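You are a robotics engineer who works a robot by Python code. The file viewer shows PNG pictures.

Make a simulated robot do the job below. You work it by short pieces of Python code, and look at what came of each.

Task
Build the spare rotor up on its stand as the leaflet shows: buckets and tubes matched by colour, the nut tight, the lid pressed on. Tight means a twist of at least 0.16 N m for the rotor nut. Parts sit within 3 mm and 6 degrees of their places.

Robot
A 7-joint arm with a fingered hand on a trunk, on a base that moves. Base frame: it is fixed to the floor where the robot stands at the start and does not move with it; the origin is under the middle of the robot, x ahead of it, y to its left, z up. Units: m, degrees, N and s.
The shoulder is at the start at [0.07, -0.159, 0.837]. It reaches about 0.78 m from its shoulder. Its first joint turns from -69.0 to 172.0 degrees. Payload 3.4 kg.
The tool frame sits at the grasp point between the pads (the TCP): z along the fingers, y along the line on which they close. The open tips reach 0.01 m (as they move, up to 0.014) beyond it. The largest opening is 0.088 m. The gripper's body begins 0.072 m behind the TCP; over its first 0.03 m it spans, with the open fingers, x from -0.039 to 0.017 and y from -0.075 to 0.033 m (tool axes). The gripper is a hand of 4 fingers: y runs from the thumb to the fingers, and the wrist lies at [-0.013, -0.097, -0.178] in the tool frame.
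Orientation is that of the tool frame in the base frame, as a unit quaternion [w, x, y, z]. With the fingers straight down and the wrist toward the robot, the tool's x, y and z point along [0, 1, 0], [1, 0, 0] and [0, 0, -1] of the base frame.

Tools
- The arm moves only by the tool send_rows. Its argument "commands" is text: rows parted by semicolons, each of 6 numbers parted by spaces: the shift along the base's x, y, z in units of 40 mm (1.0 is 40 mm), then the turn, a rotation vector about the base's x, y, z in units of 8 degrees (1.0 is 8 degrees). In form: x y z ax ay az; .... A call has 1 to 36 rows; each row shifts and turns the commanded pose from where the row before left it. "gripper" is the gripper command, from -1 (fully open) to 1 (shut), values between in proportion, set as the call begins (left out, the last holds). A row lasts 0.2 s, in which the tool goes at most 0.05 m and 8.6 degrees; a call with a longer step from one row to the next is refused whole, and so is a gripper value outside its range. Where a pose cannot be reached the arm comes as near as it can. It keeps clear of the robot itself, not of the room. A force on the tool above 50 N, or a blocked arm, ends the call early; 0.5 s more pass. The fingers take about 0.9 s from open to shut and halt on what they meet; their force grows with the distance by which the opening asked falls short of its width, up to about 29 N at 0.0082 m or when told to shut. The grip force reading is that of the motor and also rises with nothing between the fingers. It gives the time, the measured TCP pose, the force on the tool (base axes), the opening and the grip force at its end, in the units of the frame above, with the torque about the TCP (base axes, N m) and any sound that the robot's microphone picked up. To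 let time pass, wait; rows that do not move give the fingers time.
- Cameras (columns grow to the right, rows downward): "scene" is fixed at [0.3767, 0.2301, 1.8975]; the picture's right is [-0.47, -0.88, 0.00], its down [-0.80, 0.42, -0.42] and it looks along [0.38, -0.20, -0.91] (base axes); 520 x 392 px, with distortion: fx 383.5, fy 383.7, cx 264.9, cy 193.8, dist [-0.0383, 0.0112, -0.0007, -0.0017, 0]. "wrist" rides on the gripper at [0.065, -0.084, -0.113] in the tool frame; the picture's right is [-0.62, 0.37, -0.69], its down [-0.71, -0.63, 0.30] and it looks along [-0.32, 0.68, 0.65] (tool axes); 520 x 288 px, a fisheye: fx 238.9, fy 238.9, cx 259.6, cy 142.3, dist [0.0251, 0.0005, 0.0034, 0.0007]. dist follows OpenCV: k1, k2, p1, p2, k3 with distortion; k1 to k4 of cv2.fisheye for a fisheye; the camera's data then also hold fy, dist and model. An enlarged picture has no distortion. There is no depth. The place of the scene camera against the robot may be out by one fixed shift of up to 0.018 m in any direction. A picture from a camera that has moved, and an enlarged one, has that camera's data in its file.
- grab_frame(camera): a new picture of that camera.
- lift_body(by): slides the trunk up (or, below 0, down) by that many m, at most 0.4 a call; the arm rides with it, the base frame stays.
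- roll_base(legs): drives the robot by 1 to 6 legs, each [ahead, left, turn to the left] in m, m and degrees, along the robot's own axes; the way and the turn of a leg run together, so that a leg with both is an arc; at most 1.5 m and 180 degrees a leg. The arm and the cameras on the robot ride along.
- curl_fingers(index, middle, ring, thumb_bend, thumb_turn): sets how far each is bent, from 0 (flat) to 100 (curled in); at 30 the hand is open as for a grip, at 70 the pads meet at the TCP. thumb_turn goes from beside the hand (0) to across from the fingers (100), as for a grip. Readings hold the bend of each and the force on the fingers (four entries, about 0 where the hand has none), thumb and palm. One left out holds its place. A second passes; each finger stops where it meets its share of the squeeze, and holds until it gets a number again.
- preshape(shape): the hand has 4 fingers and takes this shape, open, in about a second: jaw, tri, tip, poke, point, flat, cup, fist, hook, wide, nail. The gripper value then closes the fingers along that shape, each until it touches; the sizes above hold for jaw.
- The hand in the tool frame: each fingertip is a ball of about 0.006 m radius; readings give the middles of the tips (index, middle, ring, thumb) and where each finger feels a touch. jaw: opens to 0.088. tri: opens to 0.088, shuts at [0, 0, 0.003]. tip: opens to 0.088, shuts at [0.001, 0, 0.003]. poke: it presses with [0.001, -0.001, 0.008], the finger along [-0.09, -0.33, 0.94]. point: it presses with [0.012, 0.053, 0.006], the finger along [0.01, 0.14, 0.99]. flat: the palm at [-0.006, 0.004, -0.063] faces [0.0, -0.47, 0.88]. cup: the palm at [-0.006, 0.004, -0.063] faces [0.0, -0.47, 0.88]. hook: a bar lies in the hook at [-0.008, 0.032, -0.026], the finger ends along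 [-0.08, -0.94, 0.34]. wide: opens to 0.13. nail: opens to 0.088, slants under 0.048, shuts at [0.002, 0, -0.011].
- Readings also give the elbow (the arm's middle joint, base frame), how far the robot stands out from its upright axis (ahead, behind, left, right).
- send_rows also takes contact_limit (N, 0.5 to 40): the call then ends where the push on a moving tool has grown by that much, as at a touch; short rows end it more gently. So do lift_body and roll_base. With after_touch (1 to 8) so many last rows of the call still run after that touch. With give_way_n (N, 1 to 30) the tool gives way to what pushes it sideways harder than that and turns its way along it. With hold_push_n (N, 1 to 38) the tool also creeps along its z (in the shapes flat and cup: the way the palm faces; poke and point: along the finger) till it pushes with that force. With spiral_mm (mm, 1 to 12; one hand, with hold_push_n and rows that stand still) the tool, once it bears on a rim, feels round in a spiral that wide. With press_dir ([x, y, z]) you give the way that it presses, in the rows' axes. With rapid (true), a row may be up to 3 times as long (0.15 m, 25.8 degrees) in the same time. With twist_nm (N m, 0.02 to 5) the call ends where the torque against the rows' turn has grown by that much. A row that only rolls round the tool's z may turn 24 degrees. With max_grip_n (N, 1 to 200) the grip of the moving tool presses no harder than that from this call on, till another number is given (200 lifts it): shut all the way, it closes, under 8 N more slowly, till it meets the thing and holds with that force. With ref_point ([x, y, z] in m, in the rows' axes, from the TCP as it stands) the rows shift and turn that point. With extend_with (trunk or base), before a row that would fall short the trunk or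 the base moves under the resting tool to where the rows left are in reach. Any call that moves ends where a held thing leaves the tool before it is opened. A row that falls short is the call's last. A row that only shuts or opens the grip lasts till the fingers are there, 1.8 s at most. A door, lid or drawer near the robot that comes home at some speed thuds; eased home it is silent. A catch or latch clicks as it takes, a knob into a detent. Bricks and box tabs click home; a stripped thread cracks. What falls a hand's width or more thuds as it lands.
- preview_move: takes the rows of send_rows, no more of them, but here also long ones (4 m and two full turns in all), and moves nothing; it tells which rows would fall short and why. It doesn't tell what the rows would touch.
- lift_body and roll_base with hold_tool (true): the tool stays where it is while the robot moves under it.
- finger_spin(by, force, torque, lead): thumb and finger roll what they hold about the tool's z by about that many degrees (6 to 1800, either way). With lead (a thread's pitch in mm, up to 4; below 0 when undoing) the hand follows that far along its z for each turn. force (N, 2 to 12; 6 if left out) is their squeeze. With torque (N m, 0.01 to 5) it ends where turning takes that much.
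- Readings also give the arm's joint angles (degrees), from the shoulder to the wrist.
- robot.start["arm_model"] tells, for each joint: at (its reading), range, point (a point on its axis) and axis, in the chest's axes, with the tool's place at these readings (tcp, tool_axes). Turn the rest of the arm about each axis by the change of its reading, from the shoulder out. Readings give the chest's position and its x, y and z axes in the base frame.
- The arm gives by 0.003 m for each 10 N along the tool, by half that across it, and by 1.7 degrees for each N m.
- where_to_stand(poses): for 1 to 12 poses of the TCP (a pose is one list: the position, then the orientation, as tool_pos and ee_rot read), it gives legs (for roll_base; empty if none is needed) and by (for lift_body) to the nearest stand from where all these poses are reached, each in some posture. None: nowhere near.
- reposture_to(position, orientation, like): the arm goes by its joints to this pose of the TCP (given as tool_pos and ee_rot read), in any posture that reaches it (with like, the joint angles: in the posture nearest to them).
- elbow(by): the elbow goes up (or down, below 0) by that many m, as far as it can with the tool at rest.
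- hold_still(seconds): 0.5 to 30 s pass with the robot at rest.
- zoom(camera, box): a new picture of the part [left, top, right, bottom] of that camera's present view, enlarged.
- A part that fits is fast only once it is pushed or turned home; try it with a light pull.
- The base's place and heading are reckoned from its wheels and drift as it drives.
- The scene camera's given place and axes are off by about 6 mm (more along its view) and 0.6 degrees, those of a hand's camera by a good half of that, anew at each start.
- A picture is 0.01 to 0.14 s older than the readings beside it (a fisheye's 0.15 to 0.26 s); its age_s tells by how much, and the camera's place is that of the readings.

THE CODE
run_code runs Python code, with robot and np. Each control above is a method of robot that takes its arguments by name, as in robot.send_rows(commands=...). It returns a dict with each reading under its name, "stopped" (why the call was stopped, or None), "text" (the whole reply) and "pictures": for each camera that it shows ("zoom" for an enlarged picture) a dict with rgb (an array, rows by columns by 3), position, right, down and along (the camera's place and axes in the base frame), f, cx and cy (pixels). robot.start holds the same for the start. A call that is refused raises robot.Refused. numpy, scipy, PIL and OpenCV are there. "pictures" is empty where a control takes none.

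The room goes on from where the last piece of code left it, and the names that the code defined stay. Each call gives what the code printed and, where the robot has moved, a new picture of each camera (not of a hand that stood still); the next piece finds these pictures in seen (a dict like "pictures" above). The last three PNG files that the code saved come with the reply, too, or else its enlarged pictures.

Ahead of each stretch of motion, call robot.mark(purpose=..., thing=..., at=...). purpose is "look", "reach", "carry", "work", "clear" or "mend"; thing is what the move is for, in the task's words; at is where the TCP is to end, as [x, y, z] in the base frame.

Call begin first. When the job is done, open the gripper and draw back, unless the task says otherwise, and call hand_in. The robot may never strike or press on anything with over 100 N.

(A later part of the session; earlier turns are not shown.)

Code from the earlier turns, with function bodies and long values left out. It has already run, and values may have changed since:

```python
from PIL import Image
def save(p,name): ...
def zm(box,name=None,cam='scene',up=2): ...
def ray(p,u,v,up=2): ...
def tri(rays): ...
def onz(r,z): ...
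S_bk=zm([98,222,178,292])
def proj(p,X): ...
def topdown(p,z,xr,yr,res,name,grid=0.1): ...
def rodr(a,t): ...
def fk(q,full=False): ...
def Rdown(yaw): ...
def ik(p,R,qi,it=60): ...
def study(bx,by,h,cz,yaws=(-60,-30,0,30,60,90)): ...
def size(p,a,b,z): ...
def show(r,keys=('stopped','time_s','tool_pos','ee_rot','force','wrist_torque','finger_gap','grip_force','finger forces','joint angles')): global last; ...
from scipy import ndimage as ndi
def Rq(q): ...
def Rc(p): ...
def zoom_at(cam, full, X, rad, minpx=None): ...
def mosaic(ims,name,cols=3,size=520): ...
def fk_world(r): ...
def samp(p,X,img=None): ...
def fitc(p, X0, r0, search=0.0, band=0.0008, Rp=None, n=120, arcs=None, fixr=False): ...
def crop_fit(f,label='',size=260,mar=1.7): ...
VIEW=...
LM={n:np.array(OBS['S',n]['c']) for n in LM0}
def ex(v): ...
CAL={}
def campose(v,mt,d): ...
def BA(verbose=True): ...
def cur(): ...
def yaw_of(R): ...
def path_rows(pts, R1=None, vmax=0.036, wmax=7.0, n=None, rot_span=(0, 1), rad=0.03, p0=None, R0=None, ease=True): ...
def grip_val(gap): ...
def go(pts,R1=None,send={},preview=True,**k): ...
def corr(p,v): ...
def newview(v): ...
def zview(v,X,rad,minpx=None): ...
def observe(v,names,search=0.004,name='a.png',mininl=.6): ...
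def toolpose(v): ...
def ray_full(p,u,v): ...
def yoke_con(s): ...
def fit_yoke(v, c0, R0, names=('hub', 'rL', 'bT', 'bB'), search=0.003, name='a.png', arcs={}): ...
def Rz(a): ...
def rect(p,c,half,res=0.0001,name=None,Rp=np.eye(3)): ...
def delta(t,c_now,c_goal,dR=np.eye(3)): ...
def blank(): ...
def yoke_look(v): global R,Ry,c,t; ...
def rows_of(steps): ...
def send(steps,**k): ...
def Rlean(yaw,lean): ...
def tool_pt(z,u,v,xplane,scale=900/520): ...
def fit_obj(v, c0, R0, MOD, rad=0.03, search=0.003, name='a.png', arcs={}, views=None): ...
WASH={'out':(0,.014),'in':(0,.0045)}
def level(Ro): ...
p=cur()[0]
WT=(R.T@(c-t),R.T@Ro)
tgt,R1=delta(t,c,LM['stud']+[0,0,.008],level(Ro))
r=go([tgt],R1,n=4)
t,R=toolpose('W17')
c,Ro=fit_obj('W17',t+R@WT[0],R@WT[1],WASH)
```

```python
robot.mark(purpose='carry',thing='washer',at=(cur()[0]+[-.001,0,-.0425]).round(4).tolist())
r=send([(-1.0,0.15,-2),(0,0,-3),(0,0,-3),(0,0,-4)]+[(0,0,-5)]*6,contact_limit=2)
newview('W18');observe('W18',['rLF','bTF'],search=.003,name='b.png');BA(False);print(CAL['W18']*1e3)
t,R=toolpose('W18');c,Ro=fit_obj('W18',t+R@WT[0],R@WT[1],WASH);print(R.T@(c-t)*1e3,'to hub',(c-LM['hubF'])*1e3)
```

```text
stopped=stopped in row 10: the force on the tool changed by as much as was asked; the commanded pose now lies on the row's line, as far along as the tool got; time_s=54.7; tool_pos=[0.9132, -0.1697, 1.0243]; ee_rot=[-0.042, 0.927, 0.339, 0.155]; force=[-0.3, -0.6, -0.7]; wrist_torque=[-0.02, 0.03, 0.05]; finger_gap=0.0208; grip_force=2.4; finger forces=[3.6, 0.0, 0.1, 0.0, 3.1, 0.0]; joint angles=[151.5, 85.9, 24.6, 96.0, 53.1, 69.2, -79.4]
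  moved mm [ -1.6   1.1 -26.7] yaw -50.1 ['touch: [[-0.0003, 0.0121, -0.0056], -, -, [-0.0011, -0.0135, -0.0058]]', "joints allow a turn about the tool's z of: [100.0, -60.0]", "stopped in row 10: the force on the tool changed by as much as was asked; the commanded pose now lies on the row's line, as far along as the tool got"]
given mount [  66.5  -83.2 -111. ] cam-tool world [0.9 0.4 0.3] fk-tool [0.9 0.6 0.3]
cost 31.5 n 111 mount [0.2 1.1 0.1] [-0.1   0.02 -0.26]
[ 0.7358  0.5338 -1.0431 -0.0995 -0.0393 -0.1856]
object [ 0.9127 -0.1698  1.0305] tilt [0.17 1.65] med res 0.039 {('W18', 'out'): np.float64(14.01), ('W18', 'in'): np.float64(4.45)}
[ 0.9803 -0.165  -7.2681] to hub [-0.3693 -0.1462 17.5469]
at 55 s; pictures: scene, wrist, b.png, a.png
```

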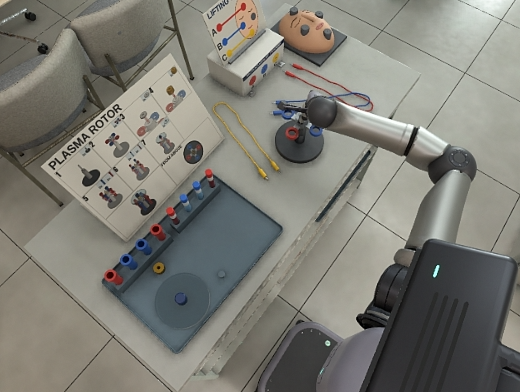

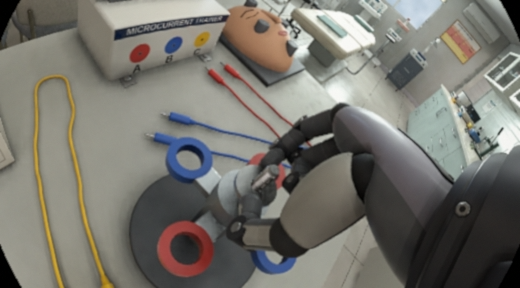

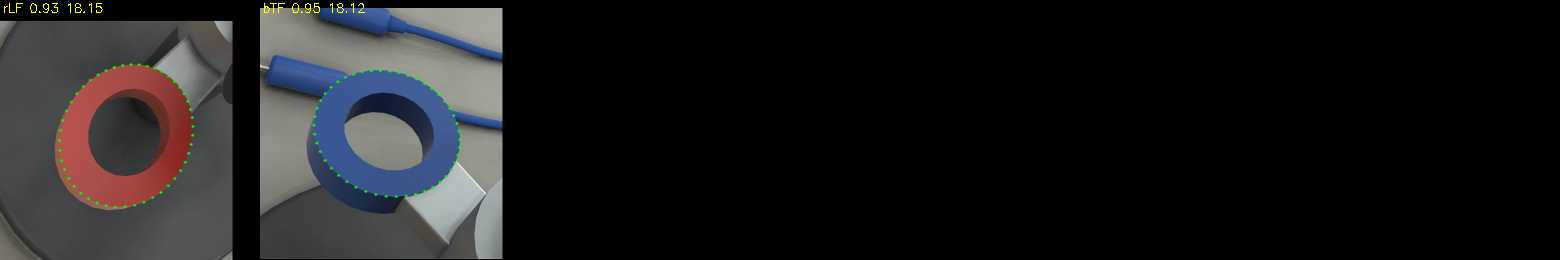

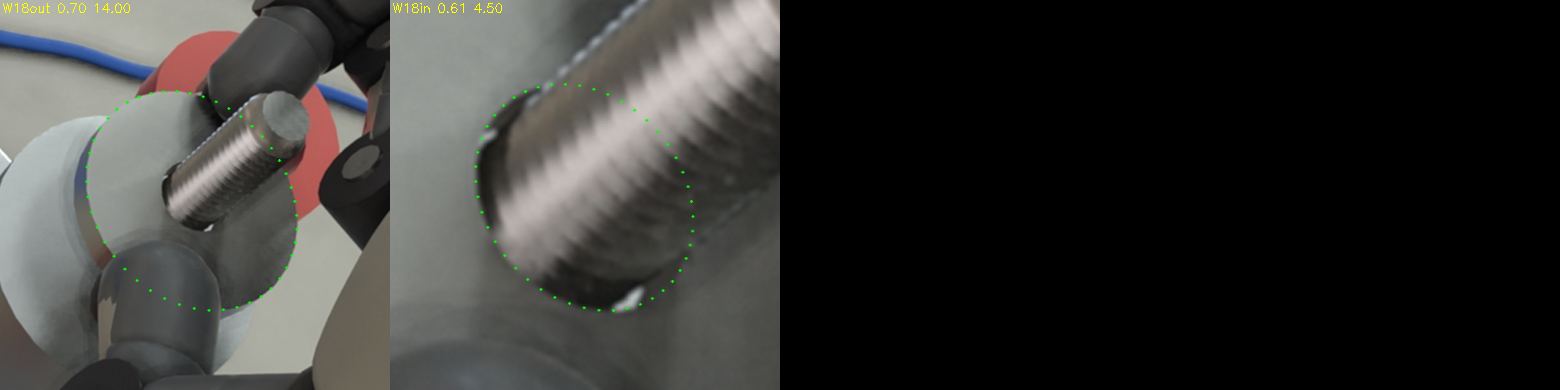

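```python
robot.mark(purpose='carry',thing='washer',at=(cur()[0]+[0,0,-.0135]).round(4).tolist())
r=send([(-0.4,-0.3,-4.5),(0,0,-4.5),(0,0,-4.5)],contact_limit=4)
newview('W19');observe('W19',['rLF','bTF'],search=.003,name=None);BA(False);print(CAL['W19']*1e3)
t,R=toolpose('W19');c,Ro=fit_obj('W19',t+R@WT[0],R@WT[1],WASH);print(R.T@(c-t)*1e3,'to hub',(c-LM['hubF'])*1e3)
```

```text
stopped=None; time_s=56.0; tool_pos=[0.9131, -0.1695, 1.011]; ee_rot=[-0.041, 0.927, 0.34, 0.155]; force=[1.2, -1.3, 0.0]; wrist_torque=[0.02, 0.03, 0.03]; finger_gap=0.0208; grip_force=4.7; finger forces=[5.1, 0.1, 0.1, 0.0, 2.9, 0.0]; joint angles=[150.1, 85.7, 23.6, 96.2, 52.2, 67.4, -77.6]
  moved mm [ -0.1   0.2 -13.3] yaw -50.0 ['touch: [[-0.0012, 0.012, -0.006], -, -, [-0.0024, -0.0139, -0.006]]', "joints allow a turn about the tool's z of: [100.0, -60.0]"]
given mount [  66.3  -84.4 -111.6] cam-tool world [-0.2  1.1  0.8] fk-tool [0.1 1.5 0.5]
cost 31.8 n 113 mount [0.2 1.1 0.3] [-0.1   0.02 -0.25]
[ 0.3994  0.2349 -0.0931 -0.0691 -0.2556 -0.9665]
object [ 0.9124 -0.1698  1.0181] tilt [1.38 2.21] med res 0.034 {('W19', 'out'): np.float64(14.0), ('W19', 'in'): np.float64(4.47)}
[ 1.1118 -0.071  -7.2485] to hub [-0.6035 -0.2165  5.4163]
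at 56 s; pictures: scene, wrist, a.png
```

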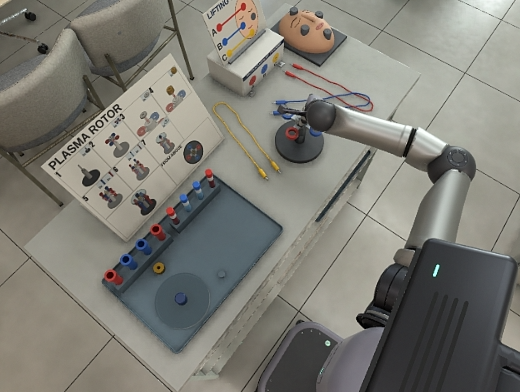

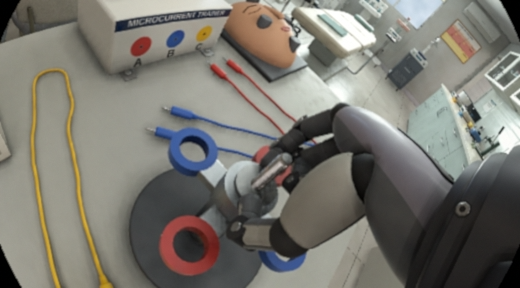

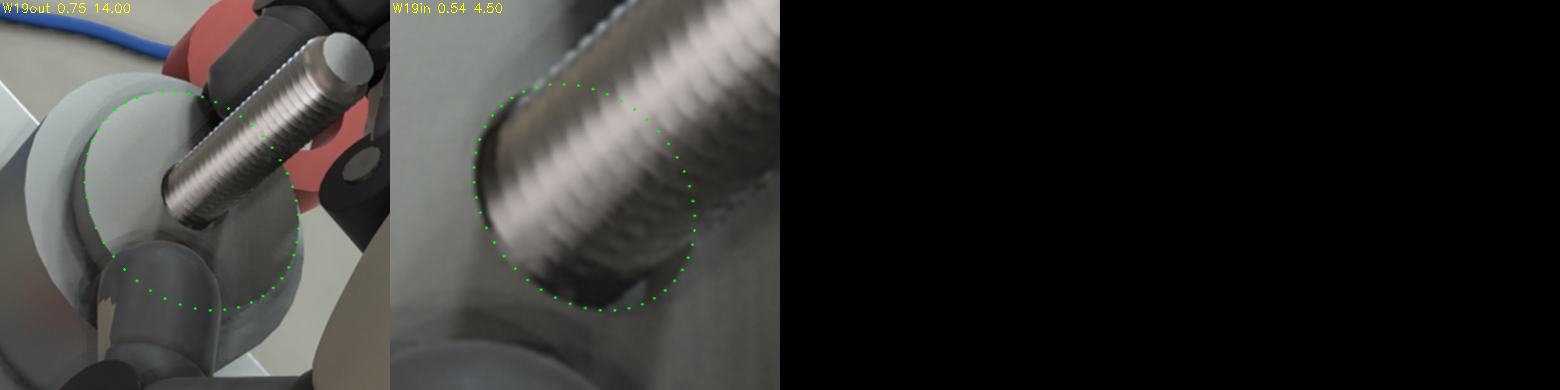

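```python
p=cur()[0]
robot.mark(purpose='clear',thing='washer',at=(p+[0,0,.06]).round(4).tolist())
r=send([(0,0,0)],gripper=grip_val(0.040))
tgt=np.array([*LM['nut'][:2],0.94])+[-0.002,0,0]
robot.mark(purpose='reach',thing='nut',at=tgt.round(4).tolist())
r=go([p+[0,0,0.105],[0.725,0.28,1.04],tgt],Rdown(-66),vmax=0.036,rad=0.045,rot_span=(0.15,0.85))
r=show(robot.preshape(shape='tip'));print(r['fingertips'])
newview('W20');observe('W20',['nut','b2','b3','b4'],search=.004,name='a.png');BA(False);print(CAL['W20']*1e3)
t,R=toolpose('W20');print('nut in tool',R.T@(LM['nut']-t)*1e3)
zm([285,100,325,135],'b.png')
```

```text
stopped=None; time_s=57.3; tool_pos=[0.9126, -0.1691, 1.0108]; ee_rot=[-0.041, 0.927, 0.34, 0.155]; force=[0.6, -1.1, -0.4]; wrist_torque=[0.01, 0.03, 0.02]; finger_gap=0.0414; grip_force=0.0; finger forces=[0.0, 0.0, 0.0, 0.0, 0.0, 0.0]; joint angles=[150.1, 85.9, 23.6, 96.2, 52.2, 67.5, -77.6]
  moved mm [-0.5  0.4 -0.2] yaw -50.0 ['mean force: [0.57, -0.38, 0.1]', "joints allow a turn about the tool's z of: [100.0, -60.0]"]
would fall short: row 22 (row 22: joint 2 at its end (1 is at the shoulder); short by 0.014 m and 0.0 degrees; no clear posture reaches the last pose from here; it does with the base 0.1 m ahead and 0.0 to the left; it does with the tool turned by [28.0, -11.0, 0.0] degrees about the base axes; with extend_with the robot looks for a place from which the rows are in reach)
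fingertips at the last pose, as now bent (base frame): [[0.758, 0.33, 0.951], [0.738, 0.353, 0.98], [0.725, 0.35, 0.987], [0.736, 0.378, 0.952]]
Traceback (most recent call last):
  File "code43", line 7, in <module>
    r=go([p+[0,0,0.105],[0.725,0.28,1.04],tgt],Rdown(-66),vmax=0.036,rad=0.045,rot_span=(0.15,0.85))
  File "code17", line 27, in go
    if 'every row is in reach' not in pv['text']: print(pv['text']);raise RuntimeError('not in reach')
                                                                    ^^^^^^^^^^^^^^^^^^^^^^^^^^^^^^^^^^
RuntimeError: not in reach
at 57 s; pictures: scene, wrist
```

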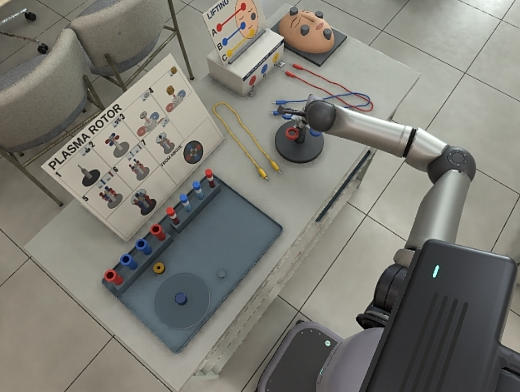

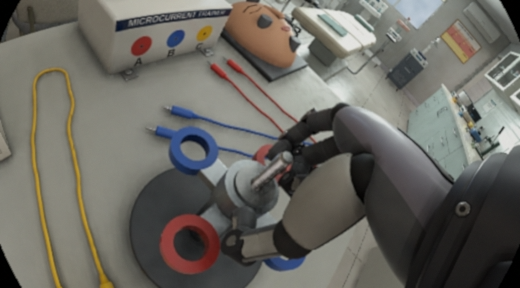

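```python
Sb=corr(S_bk,'S');nrow=np.array([0.927,0.375,0]);arow=np.array([0.375,-0.927,0])
B=onz(ray(Sb,921,207),0.8856);Tt=tri([ray(Sb,886,153),(B,np.array([0,0,1.]))]);print(B,Tt)
zt=Tt[0][2];A2=onz(ray(Sb,300,762),zt)
for X in (Tt[0],A2): print('rel nut n,along',(X-LM['nut'])@nrow,(X-LM['nut'])@arow)
for n in ('b2','b3','b4'): print(n,(LM[n]-LM['nut'])@nrow,(LM[n]-LM['nut'])@arow)
Cc=np.array(last['chest axes']).T;cp=np.array(last['chest position'])
def ikw(p,R,qi=None):
    q,e=ik(Cc.T@(np.array(p)-cp),Cc.T@R,qi if qi is not None else last['joint angles']);return q,e
for y in (-60,-55,-50,-45,-40,-30):
    q,e=ikw([*LM['nut'][:2],0.897],Rdown(y),[100,0,50,60,90,90,-30]);print(y,q.round(),round(e,4))
    rows=path_rows([p+[0,0,0.105],[0.725,0.28,1.04],[*LM['nut'][:2],0.94],[*LM['nut'][:2],0.895]],Rdown(y),rad=.045,rot_span=(.15,.8))
    print('   ',robot.preview_move(commands=rows)['text'].split('\n')[0][:150])
# finger joints from the first wrist picture after shaping (W10: nail open = tip open)
def tool_pt_full(v,u,vv,xplane):
    t,R=toolpose(v);o,d=ray_full(corr(VIEW[v]['full'],v),u,vv);o=R.T@(o-t);d=R.T@d;return ((o+d*(xplane-o[0])/d[0])*1e3).round(1)
Image.fromarray(VIEW['W10']['full']['rgb'][80:280,190:420]).resize((1150,1000),Image.LANCZOS).save('a.png')
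Image.fromarray(VIEW['W5']['full']['rgb'][80:280,190:420]).resize((1150,1000),Image.LANCZOS).save('b.png')
```

```text
[0.8029 0.2916 0.8856] (array([0.8029, 0.2914, 0.9254]), [np.float64(0.2), np.float64(0.2)])
rel nut n,along 0.027574409165387948 0.07893625337781172
rel nut n,along 0.026396722435106518 -0.1041116282390324
b2 0.04477699411593902 -0.0379611501248995
b3 0.04472658769301518 0.011949500138482406
b4 0.04476296958840288 0.061868648414611954
-60 [ 83. -18.  62.  25.  83.  97. -49.] 0.0353
    would fall short: row 22 (row 22: joint 2 at its end (1 is at the shoulder); short by 0.021 m and 0.0 degrees; the last pose is in reach with the trun
-55 [ 79. -23.  65.  12.  76.  95. -59.] 0.0132
    every row is in reach
-50 [ 83. -17.  63.  27.  78.  94. -55.] 0.0
    every row is in reach
-45 [ 86. -14.  61.  37.  79.  91. -55.] 0.0
    every row is in reach
-40 [ 88. -11.  60.  43.  79.  89. -55.] 0.0
    every row is in reach
-30 [ 91.  -6.  59.  54.  76.  84. -58.] 0.0
    every row is in reach
at 57 s; pictures: scene, wrist, a.png, b.png
```

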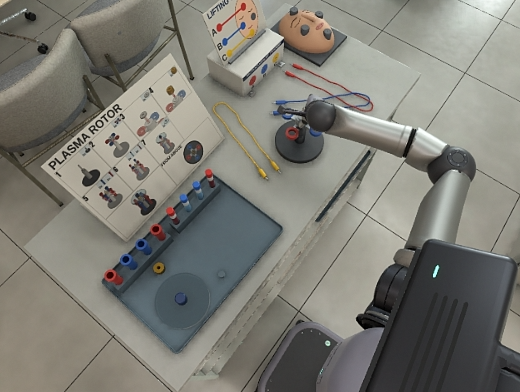

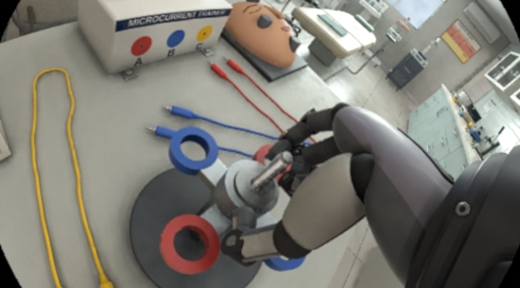

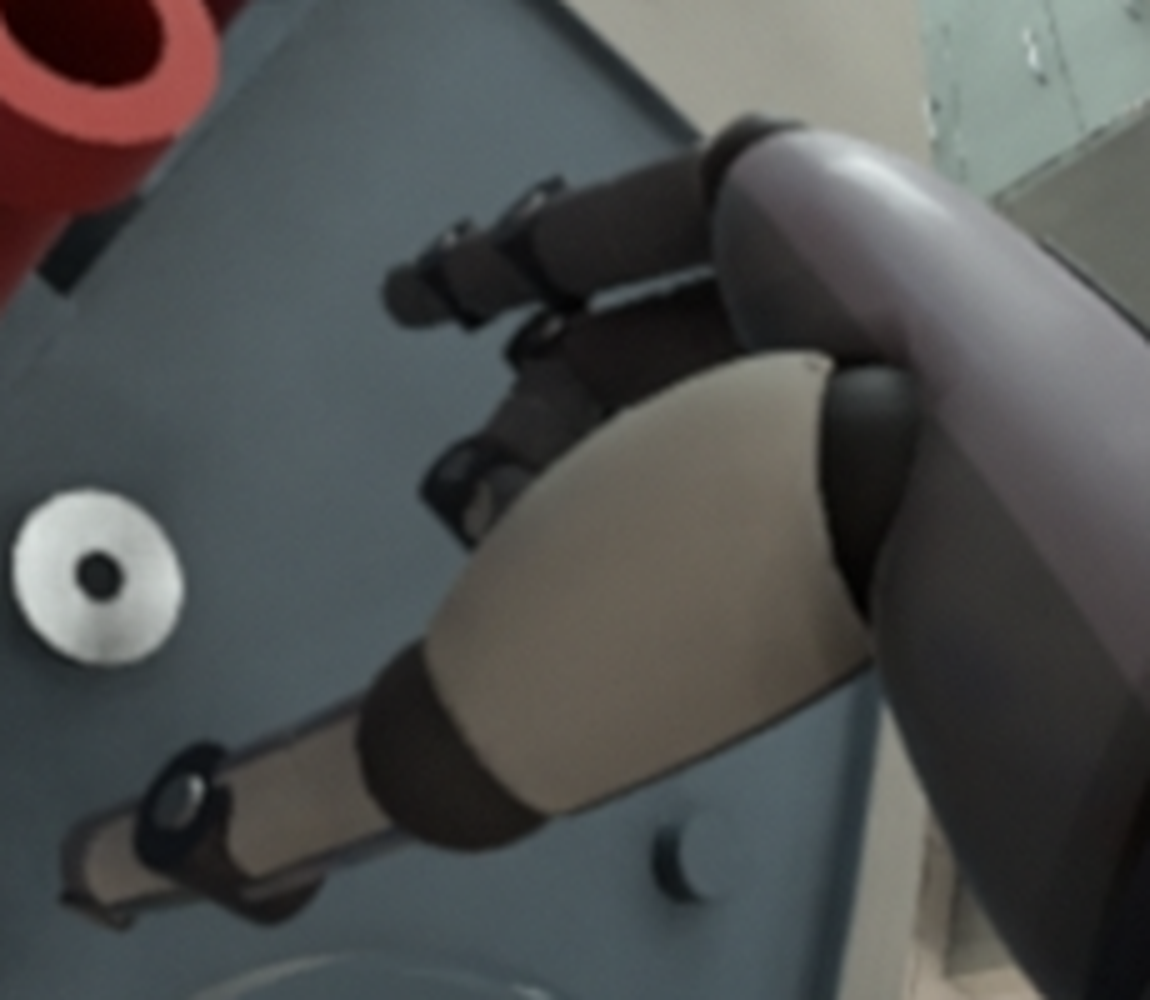

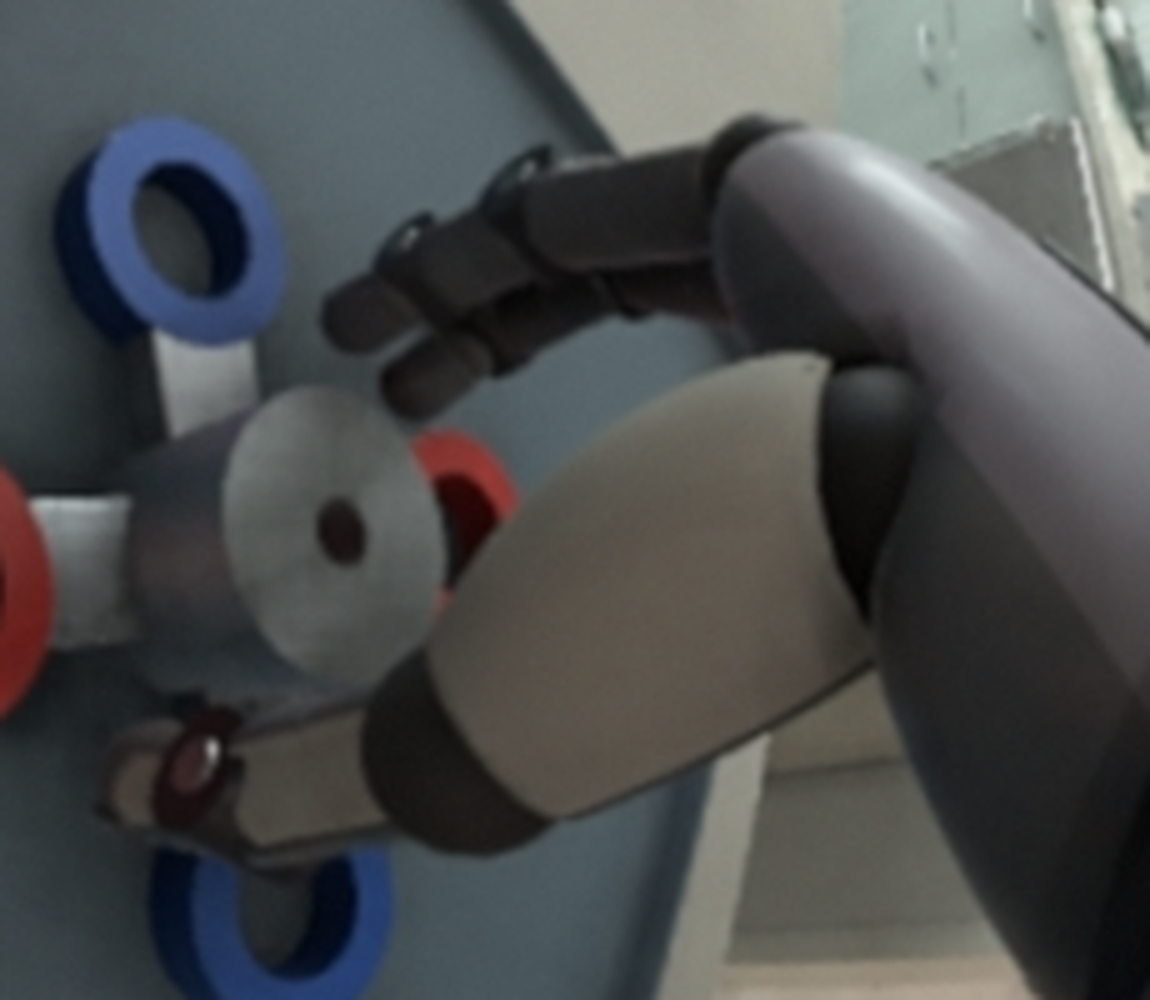

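```python
Rn_=Rlean(-53,3);print(ikw([*LM['nut'][:2],0.897],Rn_,[100,0,50,60,90,90,-30]))
tgt=np.array([*LM['nut'][:2],0.94])+[-0.005,-0.002,0]
robot.mark(purpose='reach',thing='nut',at=tgt.round(4).tolist())
r=go([p+[0,0,0.105],[0.725,0.28,1.04],tgt],Rn_,vmax=0.036,rad=0.045,rot_span=(0.15,0.85))
newview('W20');observe('W20',['nut','b2','b3','b4'],search=.004,name='a.png');BA(False);print(CAL['W20']*1e3)
t,R=toolpose('W20');print('nut in tool',R.T@(LM['nut']-t)*1e3)
zm([285,100,325,135],'b.png')
```

```text
(array([ 84.5062, -15.7086,  62.1675,  31.6691,  79.2964,  93.2792, -48.8299]), np.float64(3.166235114266594e-14))
stopped=None; time_s=63.0; tool_pos=[0.7415, 0.3494, 0.9396]; ee_rot=[-0.008, 0.948, 0.316, 0.024]; force=[-0.3, -0.7, -0.2]; wrist_torque=[0.0, 0.02, 0.05]; finger_gap=0.0414; grip_force=0.1; finger forces=[0.1, 0.1, 0.1, 0.0, 0.0, 0.0]; joint angles=[95.6, -12.3, 55.2, 44.3, 91.7, 93.6, -44.7]
  rows 22 miss mm [-1.2 -2.9 -0.4] yaw -53.1 tilt [2.32 1.74] ["joints allow a turn about the tool's z of: [10.0, -110.0]"]
given mount [  67.3  -84.7 -112.5] cam-tool world [0.7 2.  1.6] fk-tool [1.4 1.3 0.8]
cost 34.5 n 117 mount [0.2 1.  0. ] [-0.12  0.02 -0.29]
[ 1.1601  1.622   0.0034 -0.9196 -0.2627  0.9537]
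nut in tool [ 3.8136  0.4515 38.8237]
at 63 s; pictures: scene, wrist, a.png, b.png
```

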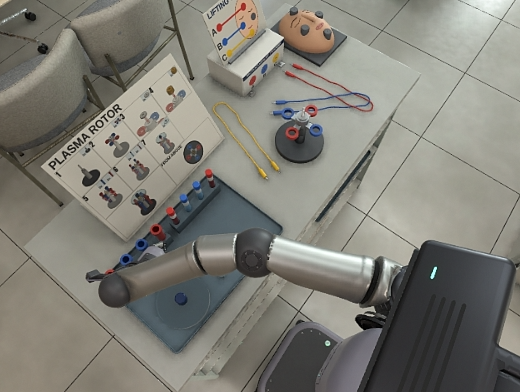

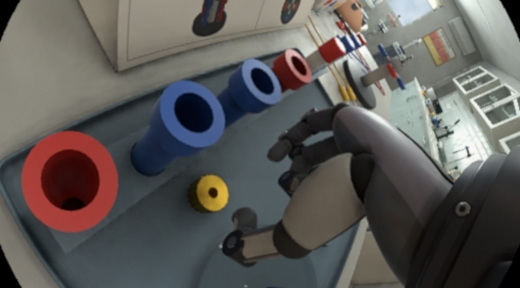

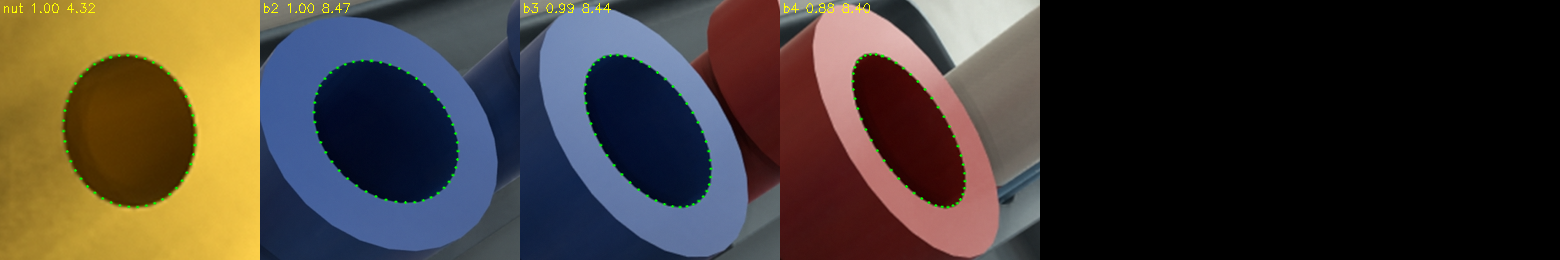

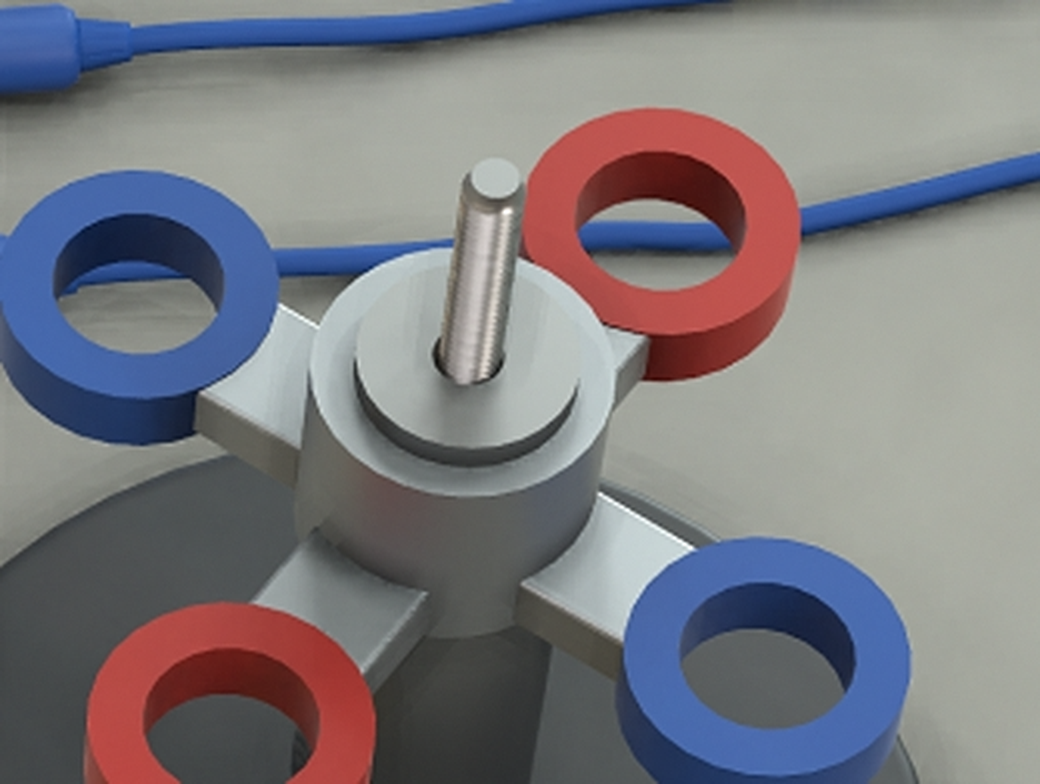

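```python
tn=LM['nut']-R@np.array([0.0005,0,0.012])
tgt=cur()[0]+tn-t
robot.mark(purpose='reach',thing='nut',at=(tgt+[0,0,-.016]).round(4).tolist())
r=show(robot.preshape(shape='tip'));print(r['fingertips'])
r=go([tgt],None,n=5,send=dict(gripper=grip_val(0.040)));print(r['fingertips'])
newview('W21');observe('W21',['nut','b1','b2','b3'],search=.003,name='a.png');BA(False);print(CAL['W21']*1e3)
t,R=toolpose('W21');print('nut in tool',R.T@(LM['nut']-t)*1e3)
z=zview('W21',LM['nut']+[0,0,.025],.055);Image.fromarray(z['rgb']).resize((900,900),Image.LANCZOS).save('c.png')
```

```text
stopped=None; time_s=63.9; tool_pos=[0.7416, 0.3492, 0.9396]; ee_rot=[-0.008, 0.948, 0.316, 0.024]; force=[0.0, 0.4, 0.1]; wrist_torque=[-0.01, -0.02, -0.01]; finger_gap=0.082; grip_force=0.1; finger forces=[0.0, 0.0, 0.0, 0.0, 0.0, 0.0]; joint angles=[95.6, -12.3, 55.2, 44.4, 91.7, 93.7, -44.7]
[[0.0001, 0.0489, 0.0021], [-0.0076, -0.0027, -0.0404], [-0.0208, -0.0058, -0.0474], [0.0011, -0.0494, 0.0022]]
stopped=None; time_s=65.3; tool_pos=[0.7463, 0.3534, 0.9134]; ee_rot=[-0.008, 0.948, 0.316, 0.024]; force=[-0.2, 0.2, -0.6]; wrist_torque=[-0.02, 0.01, -0.01]; finger_gap=0.04; grip_force=0.0; finger forces=[0.1, 0.0, 0.0, 0.1, 0.0, 0.1]; joint angles=[90.7, -15.1, 53.7, 37.3, 90.4, 91.8, -46.7]
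  rows 5 miss mm [0.8 1.6 0.4] yaw -53.1 tilt [2.32 1.74] ["joints allow a turn about the tool's z of: [0.0, -110.0]"]
[[-0.0007, 0.0253, 0.0032], [-0.008, -0.0032, -0.0394], [-0.0211, -0.0063, -0.0456], [0.0002, -0.0267, 0.0029]]
given mount [  66.3  -84.1 -112.3] cam-tool world [0.3 0.9 1.3] fk-tool [-0.3  0.6  0.2]
cost 34.9 n 121 mount [0.2 1.  0.1] [-0.12  0.02 -0.28]
[-0.4911 -0.1776  0.3104 -0.5468 -0.116   0.7529]
nut in tool [ 1.334   0.3467 12.8738]
at 65 s; pictures: scene, wrist, a.png, c.png
```

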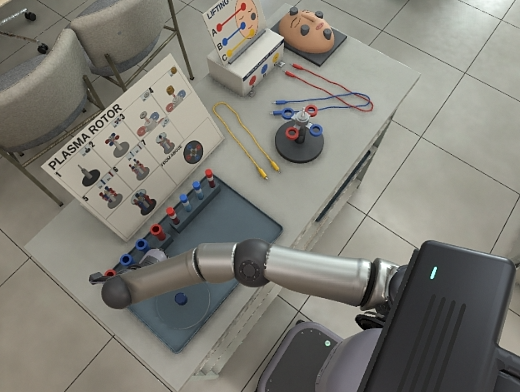

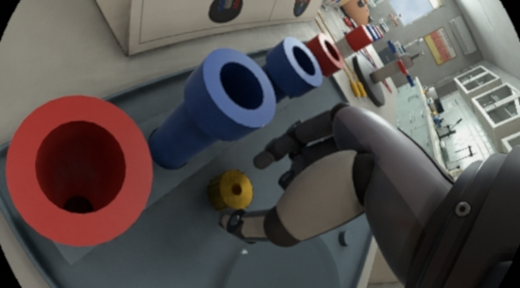

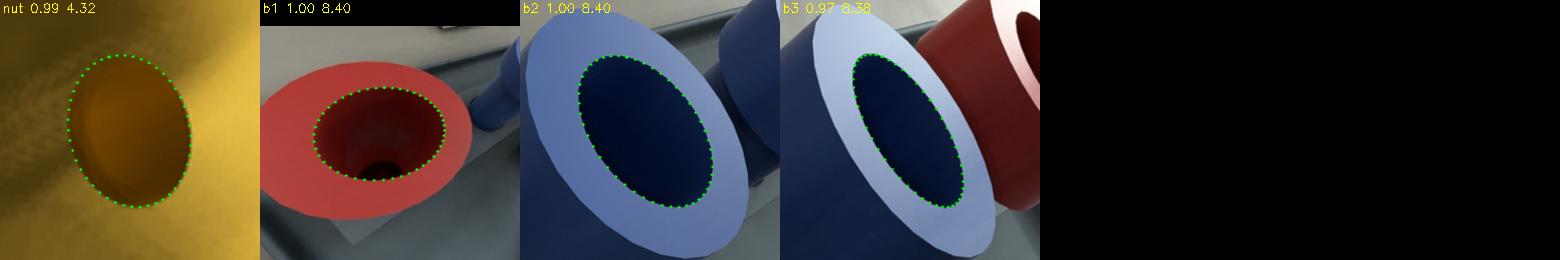

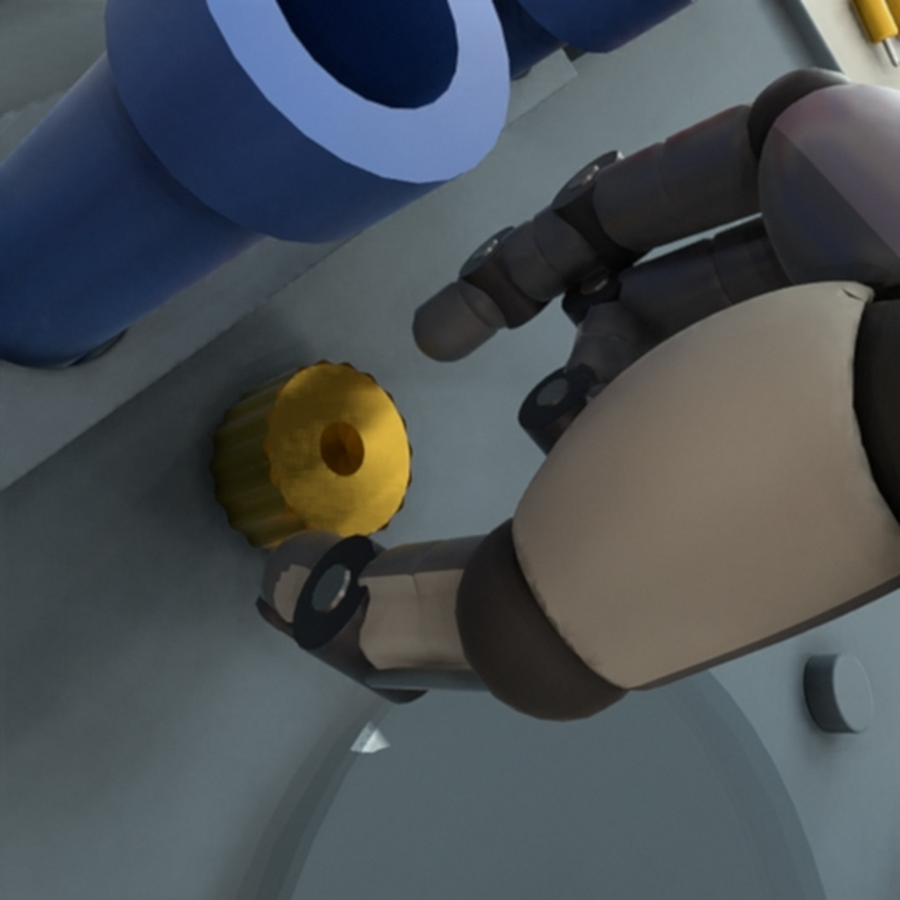

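```python
for n,(uv,xp) in {'DIP':((490,250),.008),'PIP':((588,175),.012),'mid DIP':((553,393),-.001),'mid DIP low':((522,420),-.001),'mid PIP':((597,283),-.001),'thumb IP':((332,588),.008)}.items(): print(n,tool_pt(z,*uv,xp))
tn=LM['nut']-R@np.array([0.0003,-0.0003,-0.0035])
tgt=cur()[0]+tn-t
robot.mark(purpose='reach',thing='nut',at=tgt.round(4).tolist())
r=go([tgt],None,n=3,send=dict(contact_limit=4))
newview('W22');observe('W22',['nut','b1','b2'],search=.003,name='a.png');BA(False);print(CAL['W22']*1e3)
t,R=toolpose('W22');print('nut in tool',R.T@(LM['nut']-t)*1e3)
```

```text
DIP [  8.      31.0004 -10.3279]
PIP [ 12.      33.3664 -32.3435]
mid DIP [ -1.       2.8363 -27.475 ]
mid DIP low [ -1.      -0.9761 -23.5535]
mid PIP [ -1.      25.2946 -27.384 ]
thumb IP [  8.     -32.4999 -14.8555]
stopped=None; time_s=66.4; tool_pos=[0.7486, 0.3536, 0.8963]; ee_rot=[-0.008, 0.948, 0.316, 0.024]; force=[0.0, -0.3, 0.1]; wrist_torque=[0.02, -0.01, -0.03]; finger_gap=0.0402; grip_force=0.1; finger forces=[0.0, 0.0, 0.0, 0.0, 0.1, 0.1]; joint angles=[87.4, -16.9, 52.7, 32.2, 89.6, 90.5, -48.4]
  rows 3 miss mm [ 0.4 -0.4 -0.8] yaw -53.1 tilt [2.32 1.74] ["joints allow a turn about the tool's z of: [0.0, -120.0]"]
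given mount [  67.3  -84.5 -111.9] cam-tool world [0.8 1.8 1. ] fk-tool [0.2 1.1 0.9]
cost 36.6 n 124 mount [0.2 1.  0.1] [-0.13  0.01 -0.28]
[-0.4201  0.4566  1.572  -0.7364 -0.318   0.5495]
nut in tool [-0.2731 -0.3563 -2.9081]
at 66 s; pictures: scene, wrist, a.png
```

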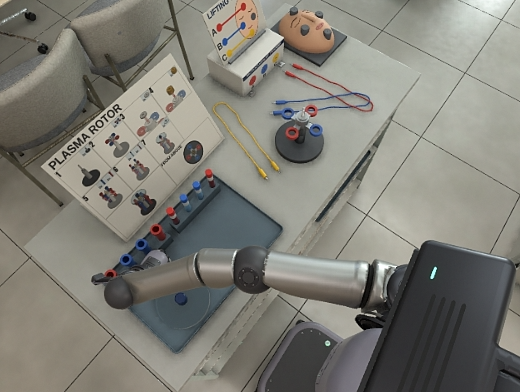

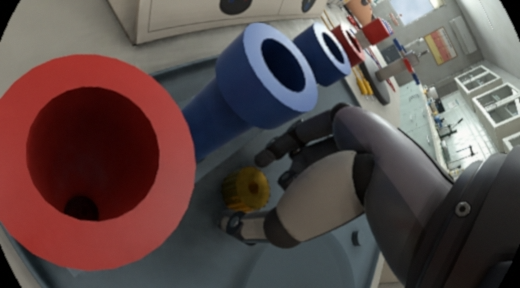

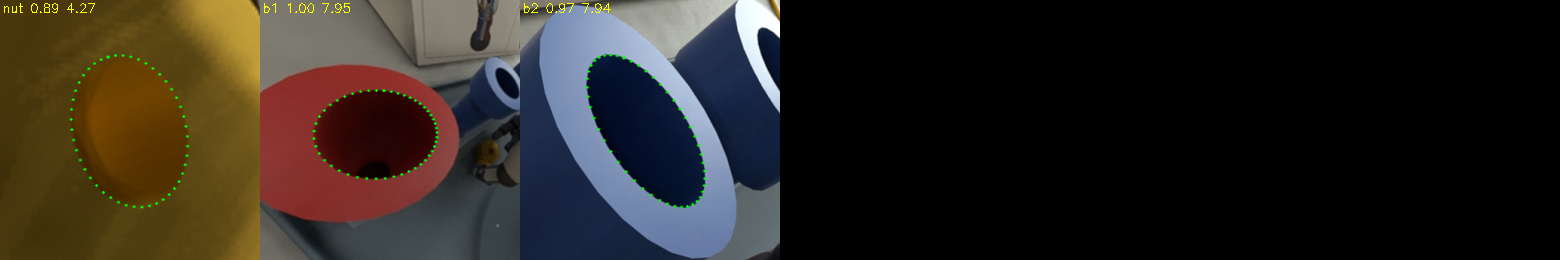

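```python
NT=(R.T@(LM['nut']-t),R.T@np.eye(3))
r=send([(0,0,0)],gripper=1,max_grip_n=9);print(r['fingertips'])
robot.mark(purpose='carry',thing='nut',at=(cur()[0]+[-.006,-.002,.035]).round(4).tolist())
r=send([(0,0,5),(-1,0,10),(-2,-1,12),(-3,-1,8)]);print(r['fingertips'])
newview('W23');observe('W23',['b1','b2','b3'],search=.003,name=None);BA(False)
NUT={'out':(0,.0137),'in':(0,.0043)}
t,R=toolpose('W23');c,Ro=fit_obj('W23',t+R@NT[0],R@NT[1],NUT);print(R.T@(c-t)*1e3)
```

```text
stopped=None; time_s=68.1; tool_pos=[0.7488, 0.3536, 0.8962]; ee_rot=[-0.008, 0.948, 0.316, 0.024]; force=[0.7, 0.0, 1.1]; wrist_torque=[0.01, -0.02, 0.0]; finger_gap=0.024; grip_force=8.7; finger forces=[7.5, 0.1, 0.0, 0.1, 7.5, 0.1]; joint angles=[87.4, -16.9, 52.7, 32.2, 89.6, 90.5, -48.4]
  moved mm [ 0.2  0.  -0.1] yaw -53.1 ['mean force: [0.15, -0.09, 0.01]', 'touch: [[0.0, 0.0142, 0.0027], -, -, [0.0003, -0.0139, 0.002]]', "joints allow a turn about the tool's z of: [0.0, -120.0]"]
[[0.0004, 0.0171, 0.0032], [-0.0065, -0.0029, -0.0445], [-0.0209, -0.0069, -0.0509], [0.0003, -0.0181, 0.0017]]
stopped=None; time_s=69.4; tool_pos=[0.7428, 0.3521, 0.9317]; ee_rot=[-0.008, 0.948, 0.316, 0.025]; force=[0.2, 0.0, 0.0]; wrist_torque=[0.03, 0.0, 0.02]; finger_gap=0.0239; grip_force=9.3; finger forces=[7.7, 0.0, 0.0, 0.0, 7.6, 0.0]; joint angles=[94.1, -13.2, 55.0, 42.4, 91.1, 93.2, -45.0]
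  moved mm [-6.  -1.5 35.5] yaw -53.1 ['touch: [[-0.0001, 0.0142, 0.003], -, -, [-0.0004, -0.014, 0.0018]]', "joints allow a turn about the tool's z of: [10.0, -110.0]"]
[[0.0004, 0.0171, 0.0032], [-0.0075, -0.0019, -0.049], [-0.0208, -0.004, -0.0554], [0.0003, -0.0181, 0.0017]]
given mount [  66.3  -84.8 -111.7] cam-tool world [-0.1  1.5  0.8] fk-tool [-0.4  0.5  0.4]
cost 39.1 n 127 mount [0.2 1.  0. ] [-0.13  0.02 -0.29]
object [0.742  0.3515 0.9341] tilt [-0.46 -0.42] med res 0.03 {('W23', 'out'): np.float64(13.68), ('W23', 'in'): np.float64(4.33)}
[-1.1365  0.2237 -4.3097]
at 69 s; pictures: scene, wrist, a.png
```

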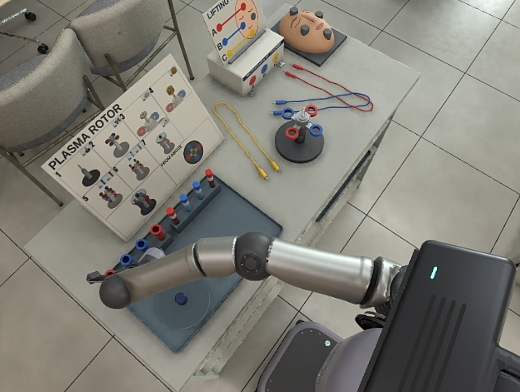

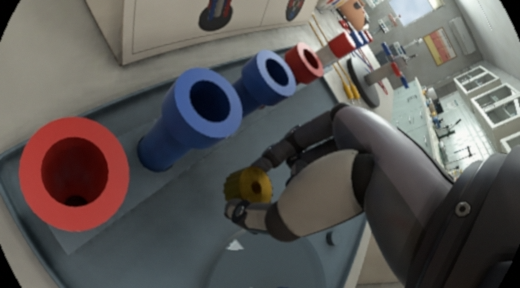

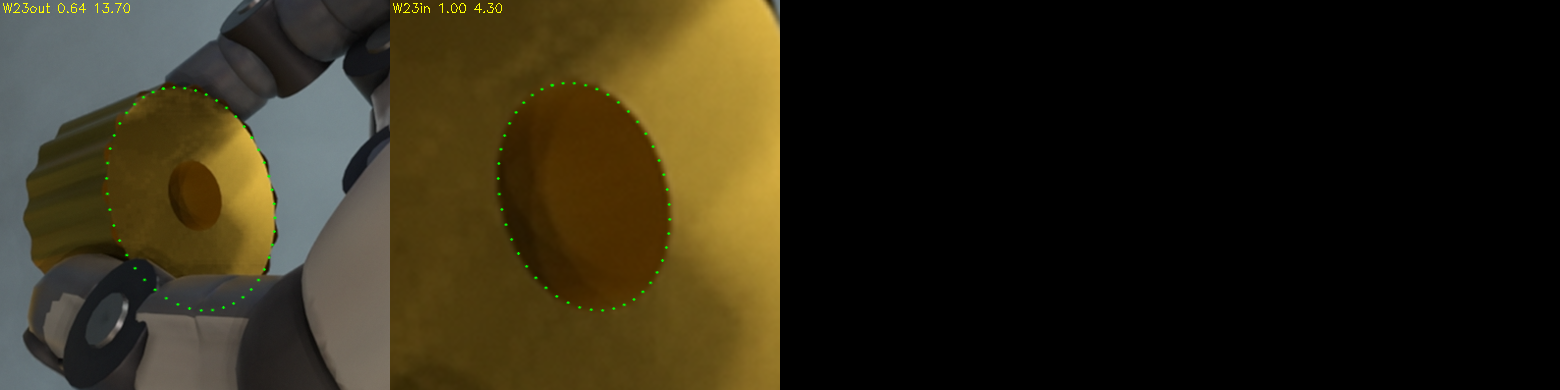

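```python
NT=(R.T@(c-t),R.T@Ro)
R1=Rz(35)@level(Ro)@cur()[1];tgt=LM['stud']+[0,0,.036]-R1@NT[0];p=cur()[0]
robot.mark(purpose='carry',thing='nut',at=tgt.round(4).tolist())
r=go([p+[-.025,-.02,.11],[0.80,0.06,1.10],tgt+[-.008,.02,.008],tgt],R1,vmax=0.036,rad=0.06,rot_span=(.15,.9))
newview('W24');observe('W24',['hubF','rLF','bTF','bBF','stud'],search=.003,name='b.png');BA(False);print(CAL['W24']*1e3)
t,R=toolpose('W24');c,Ro=fit_obj('W24',t+R@NT[0],R@NT[1],NUT);print(R.T@(c-t)*1e3,'to stud',(c-.016*Ro[:,2]-LM['stud'])*1e3)
z=zview('W24',LM['stud']+[0,0,-.005],.028);mosaic([z,zview('S',LM['stud'],.04)],'c.png',2,780)
zz=np.arange(1.020,1.050,.00005);u=z['position']-LM['stud'];u[2]=0;u/=np.linalg.norm(u)
for a in (-20,0,20):
    V,ok=samp(z,LM['stud']*[1,1,0]+.004*(Rz(a)@u)+zz[:,None]*[0,0,1]);g=V.mean(1);g=g-ndi.gaussian_filter1d(g,30)
    Fq=np.abs(np.fft.rfft(g*np.hanning(len(g)),16384));fr=np.fft.rfftfreq(16384,.05);k=Fq.argmax();print('pitch mm',1/fr[k])
```

```text
stopped=None; time_s=74.6; tool_pos=[0.915, -0.1682, 1.0817]; ee_rot=[-0.011, 0.809, 0.587, 0.016]; force=[0.4, 0.4, -0.9]; wrist_torque=[0.02, 0.02, 0.02]; finger_gap=0.0239; grip_force=9.4; finger forces=[7.4, 0.0, 0.1, 0.1, 7.4, 0.0]; joint angles=[145.1, 83.2, 41.4, 87.0, 68.6, 70.3, -128.9]
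  rows 20 miss mm [ 2.1  0.4 -1.3] yaw -18.1 tilt [0.74 2.1 ] ['touch: [[-0.0002, 0.0139, 0.0033], -, -, [-0.0019, -0.0143, 0.0023]]', "joints allow a turn about the tool's z of: [100.0, -30.0]"]
given mount [  65.3  -82.9 -111.7] cam-tool world [ 0.5 -0.4  0.7] fk-tool [-1.2 -1.5 -0. ]
cost 41.9 n 132 mount [0.1 0.8 0.3] [-0.13  0.   -0.3 ]
[-0.2126 -1.7812 -0.4564 -1.459   0.2097 -0.8709]
object [ 0.9144 -0.1716  1.0855] tilt [-0.07 -0.97] med res 0.031 {('W24', 'out'): np.float64(13.69), ('W24', 'in'): np.float64(4.32)}
[-1.4951  0.1811 -4.2709] to stud [ 1.9372 -1.6294 18.3013]
pitch mm 1.2393343419062026
pitch mm 1.2412121212121212
pitch mm 1.2393343419062026
at 75 s; pictures: scene, wrist, b.png, a.png, c.png
```

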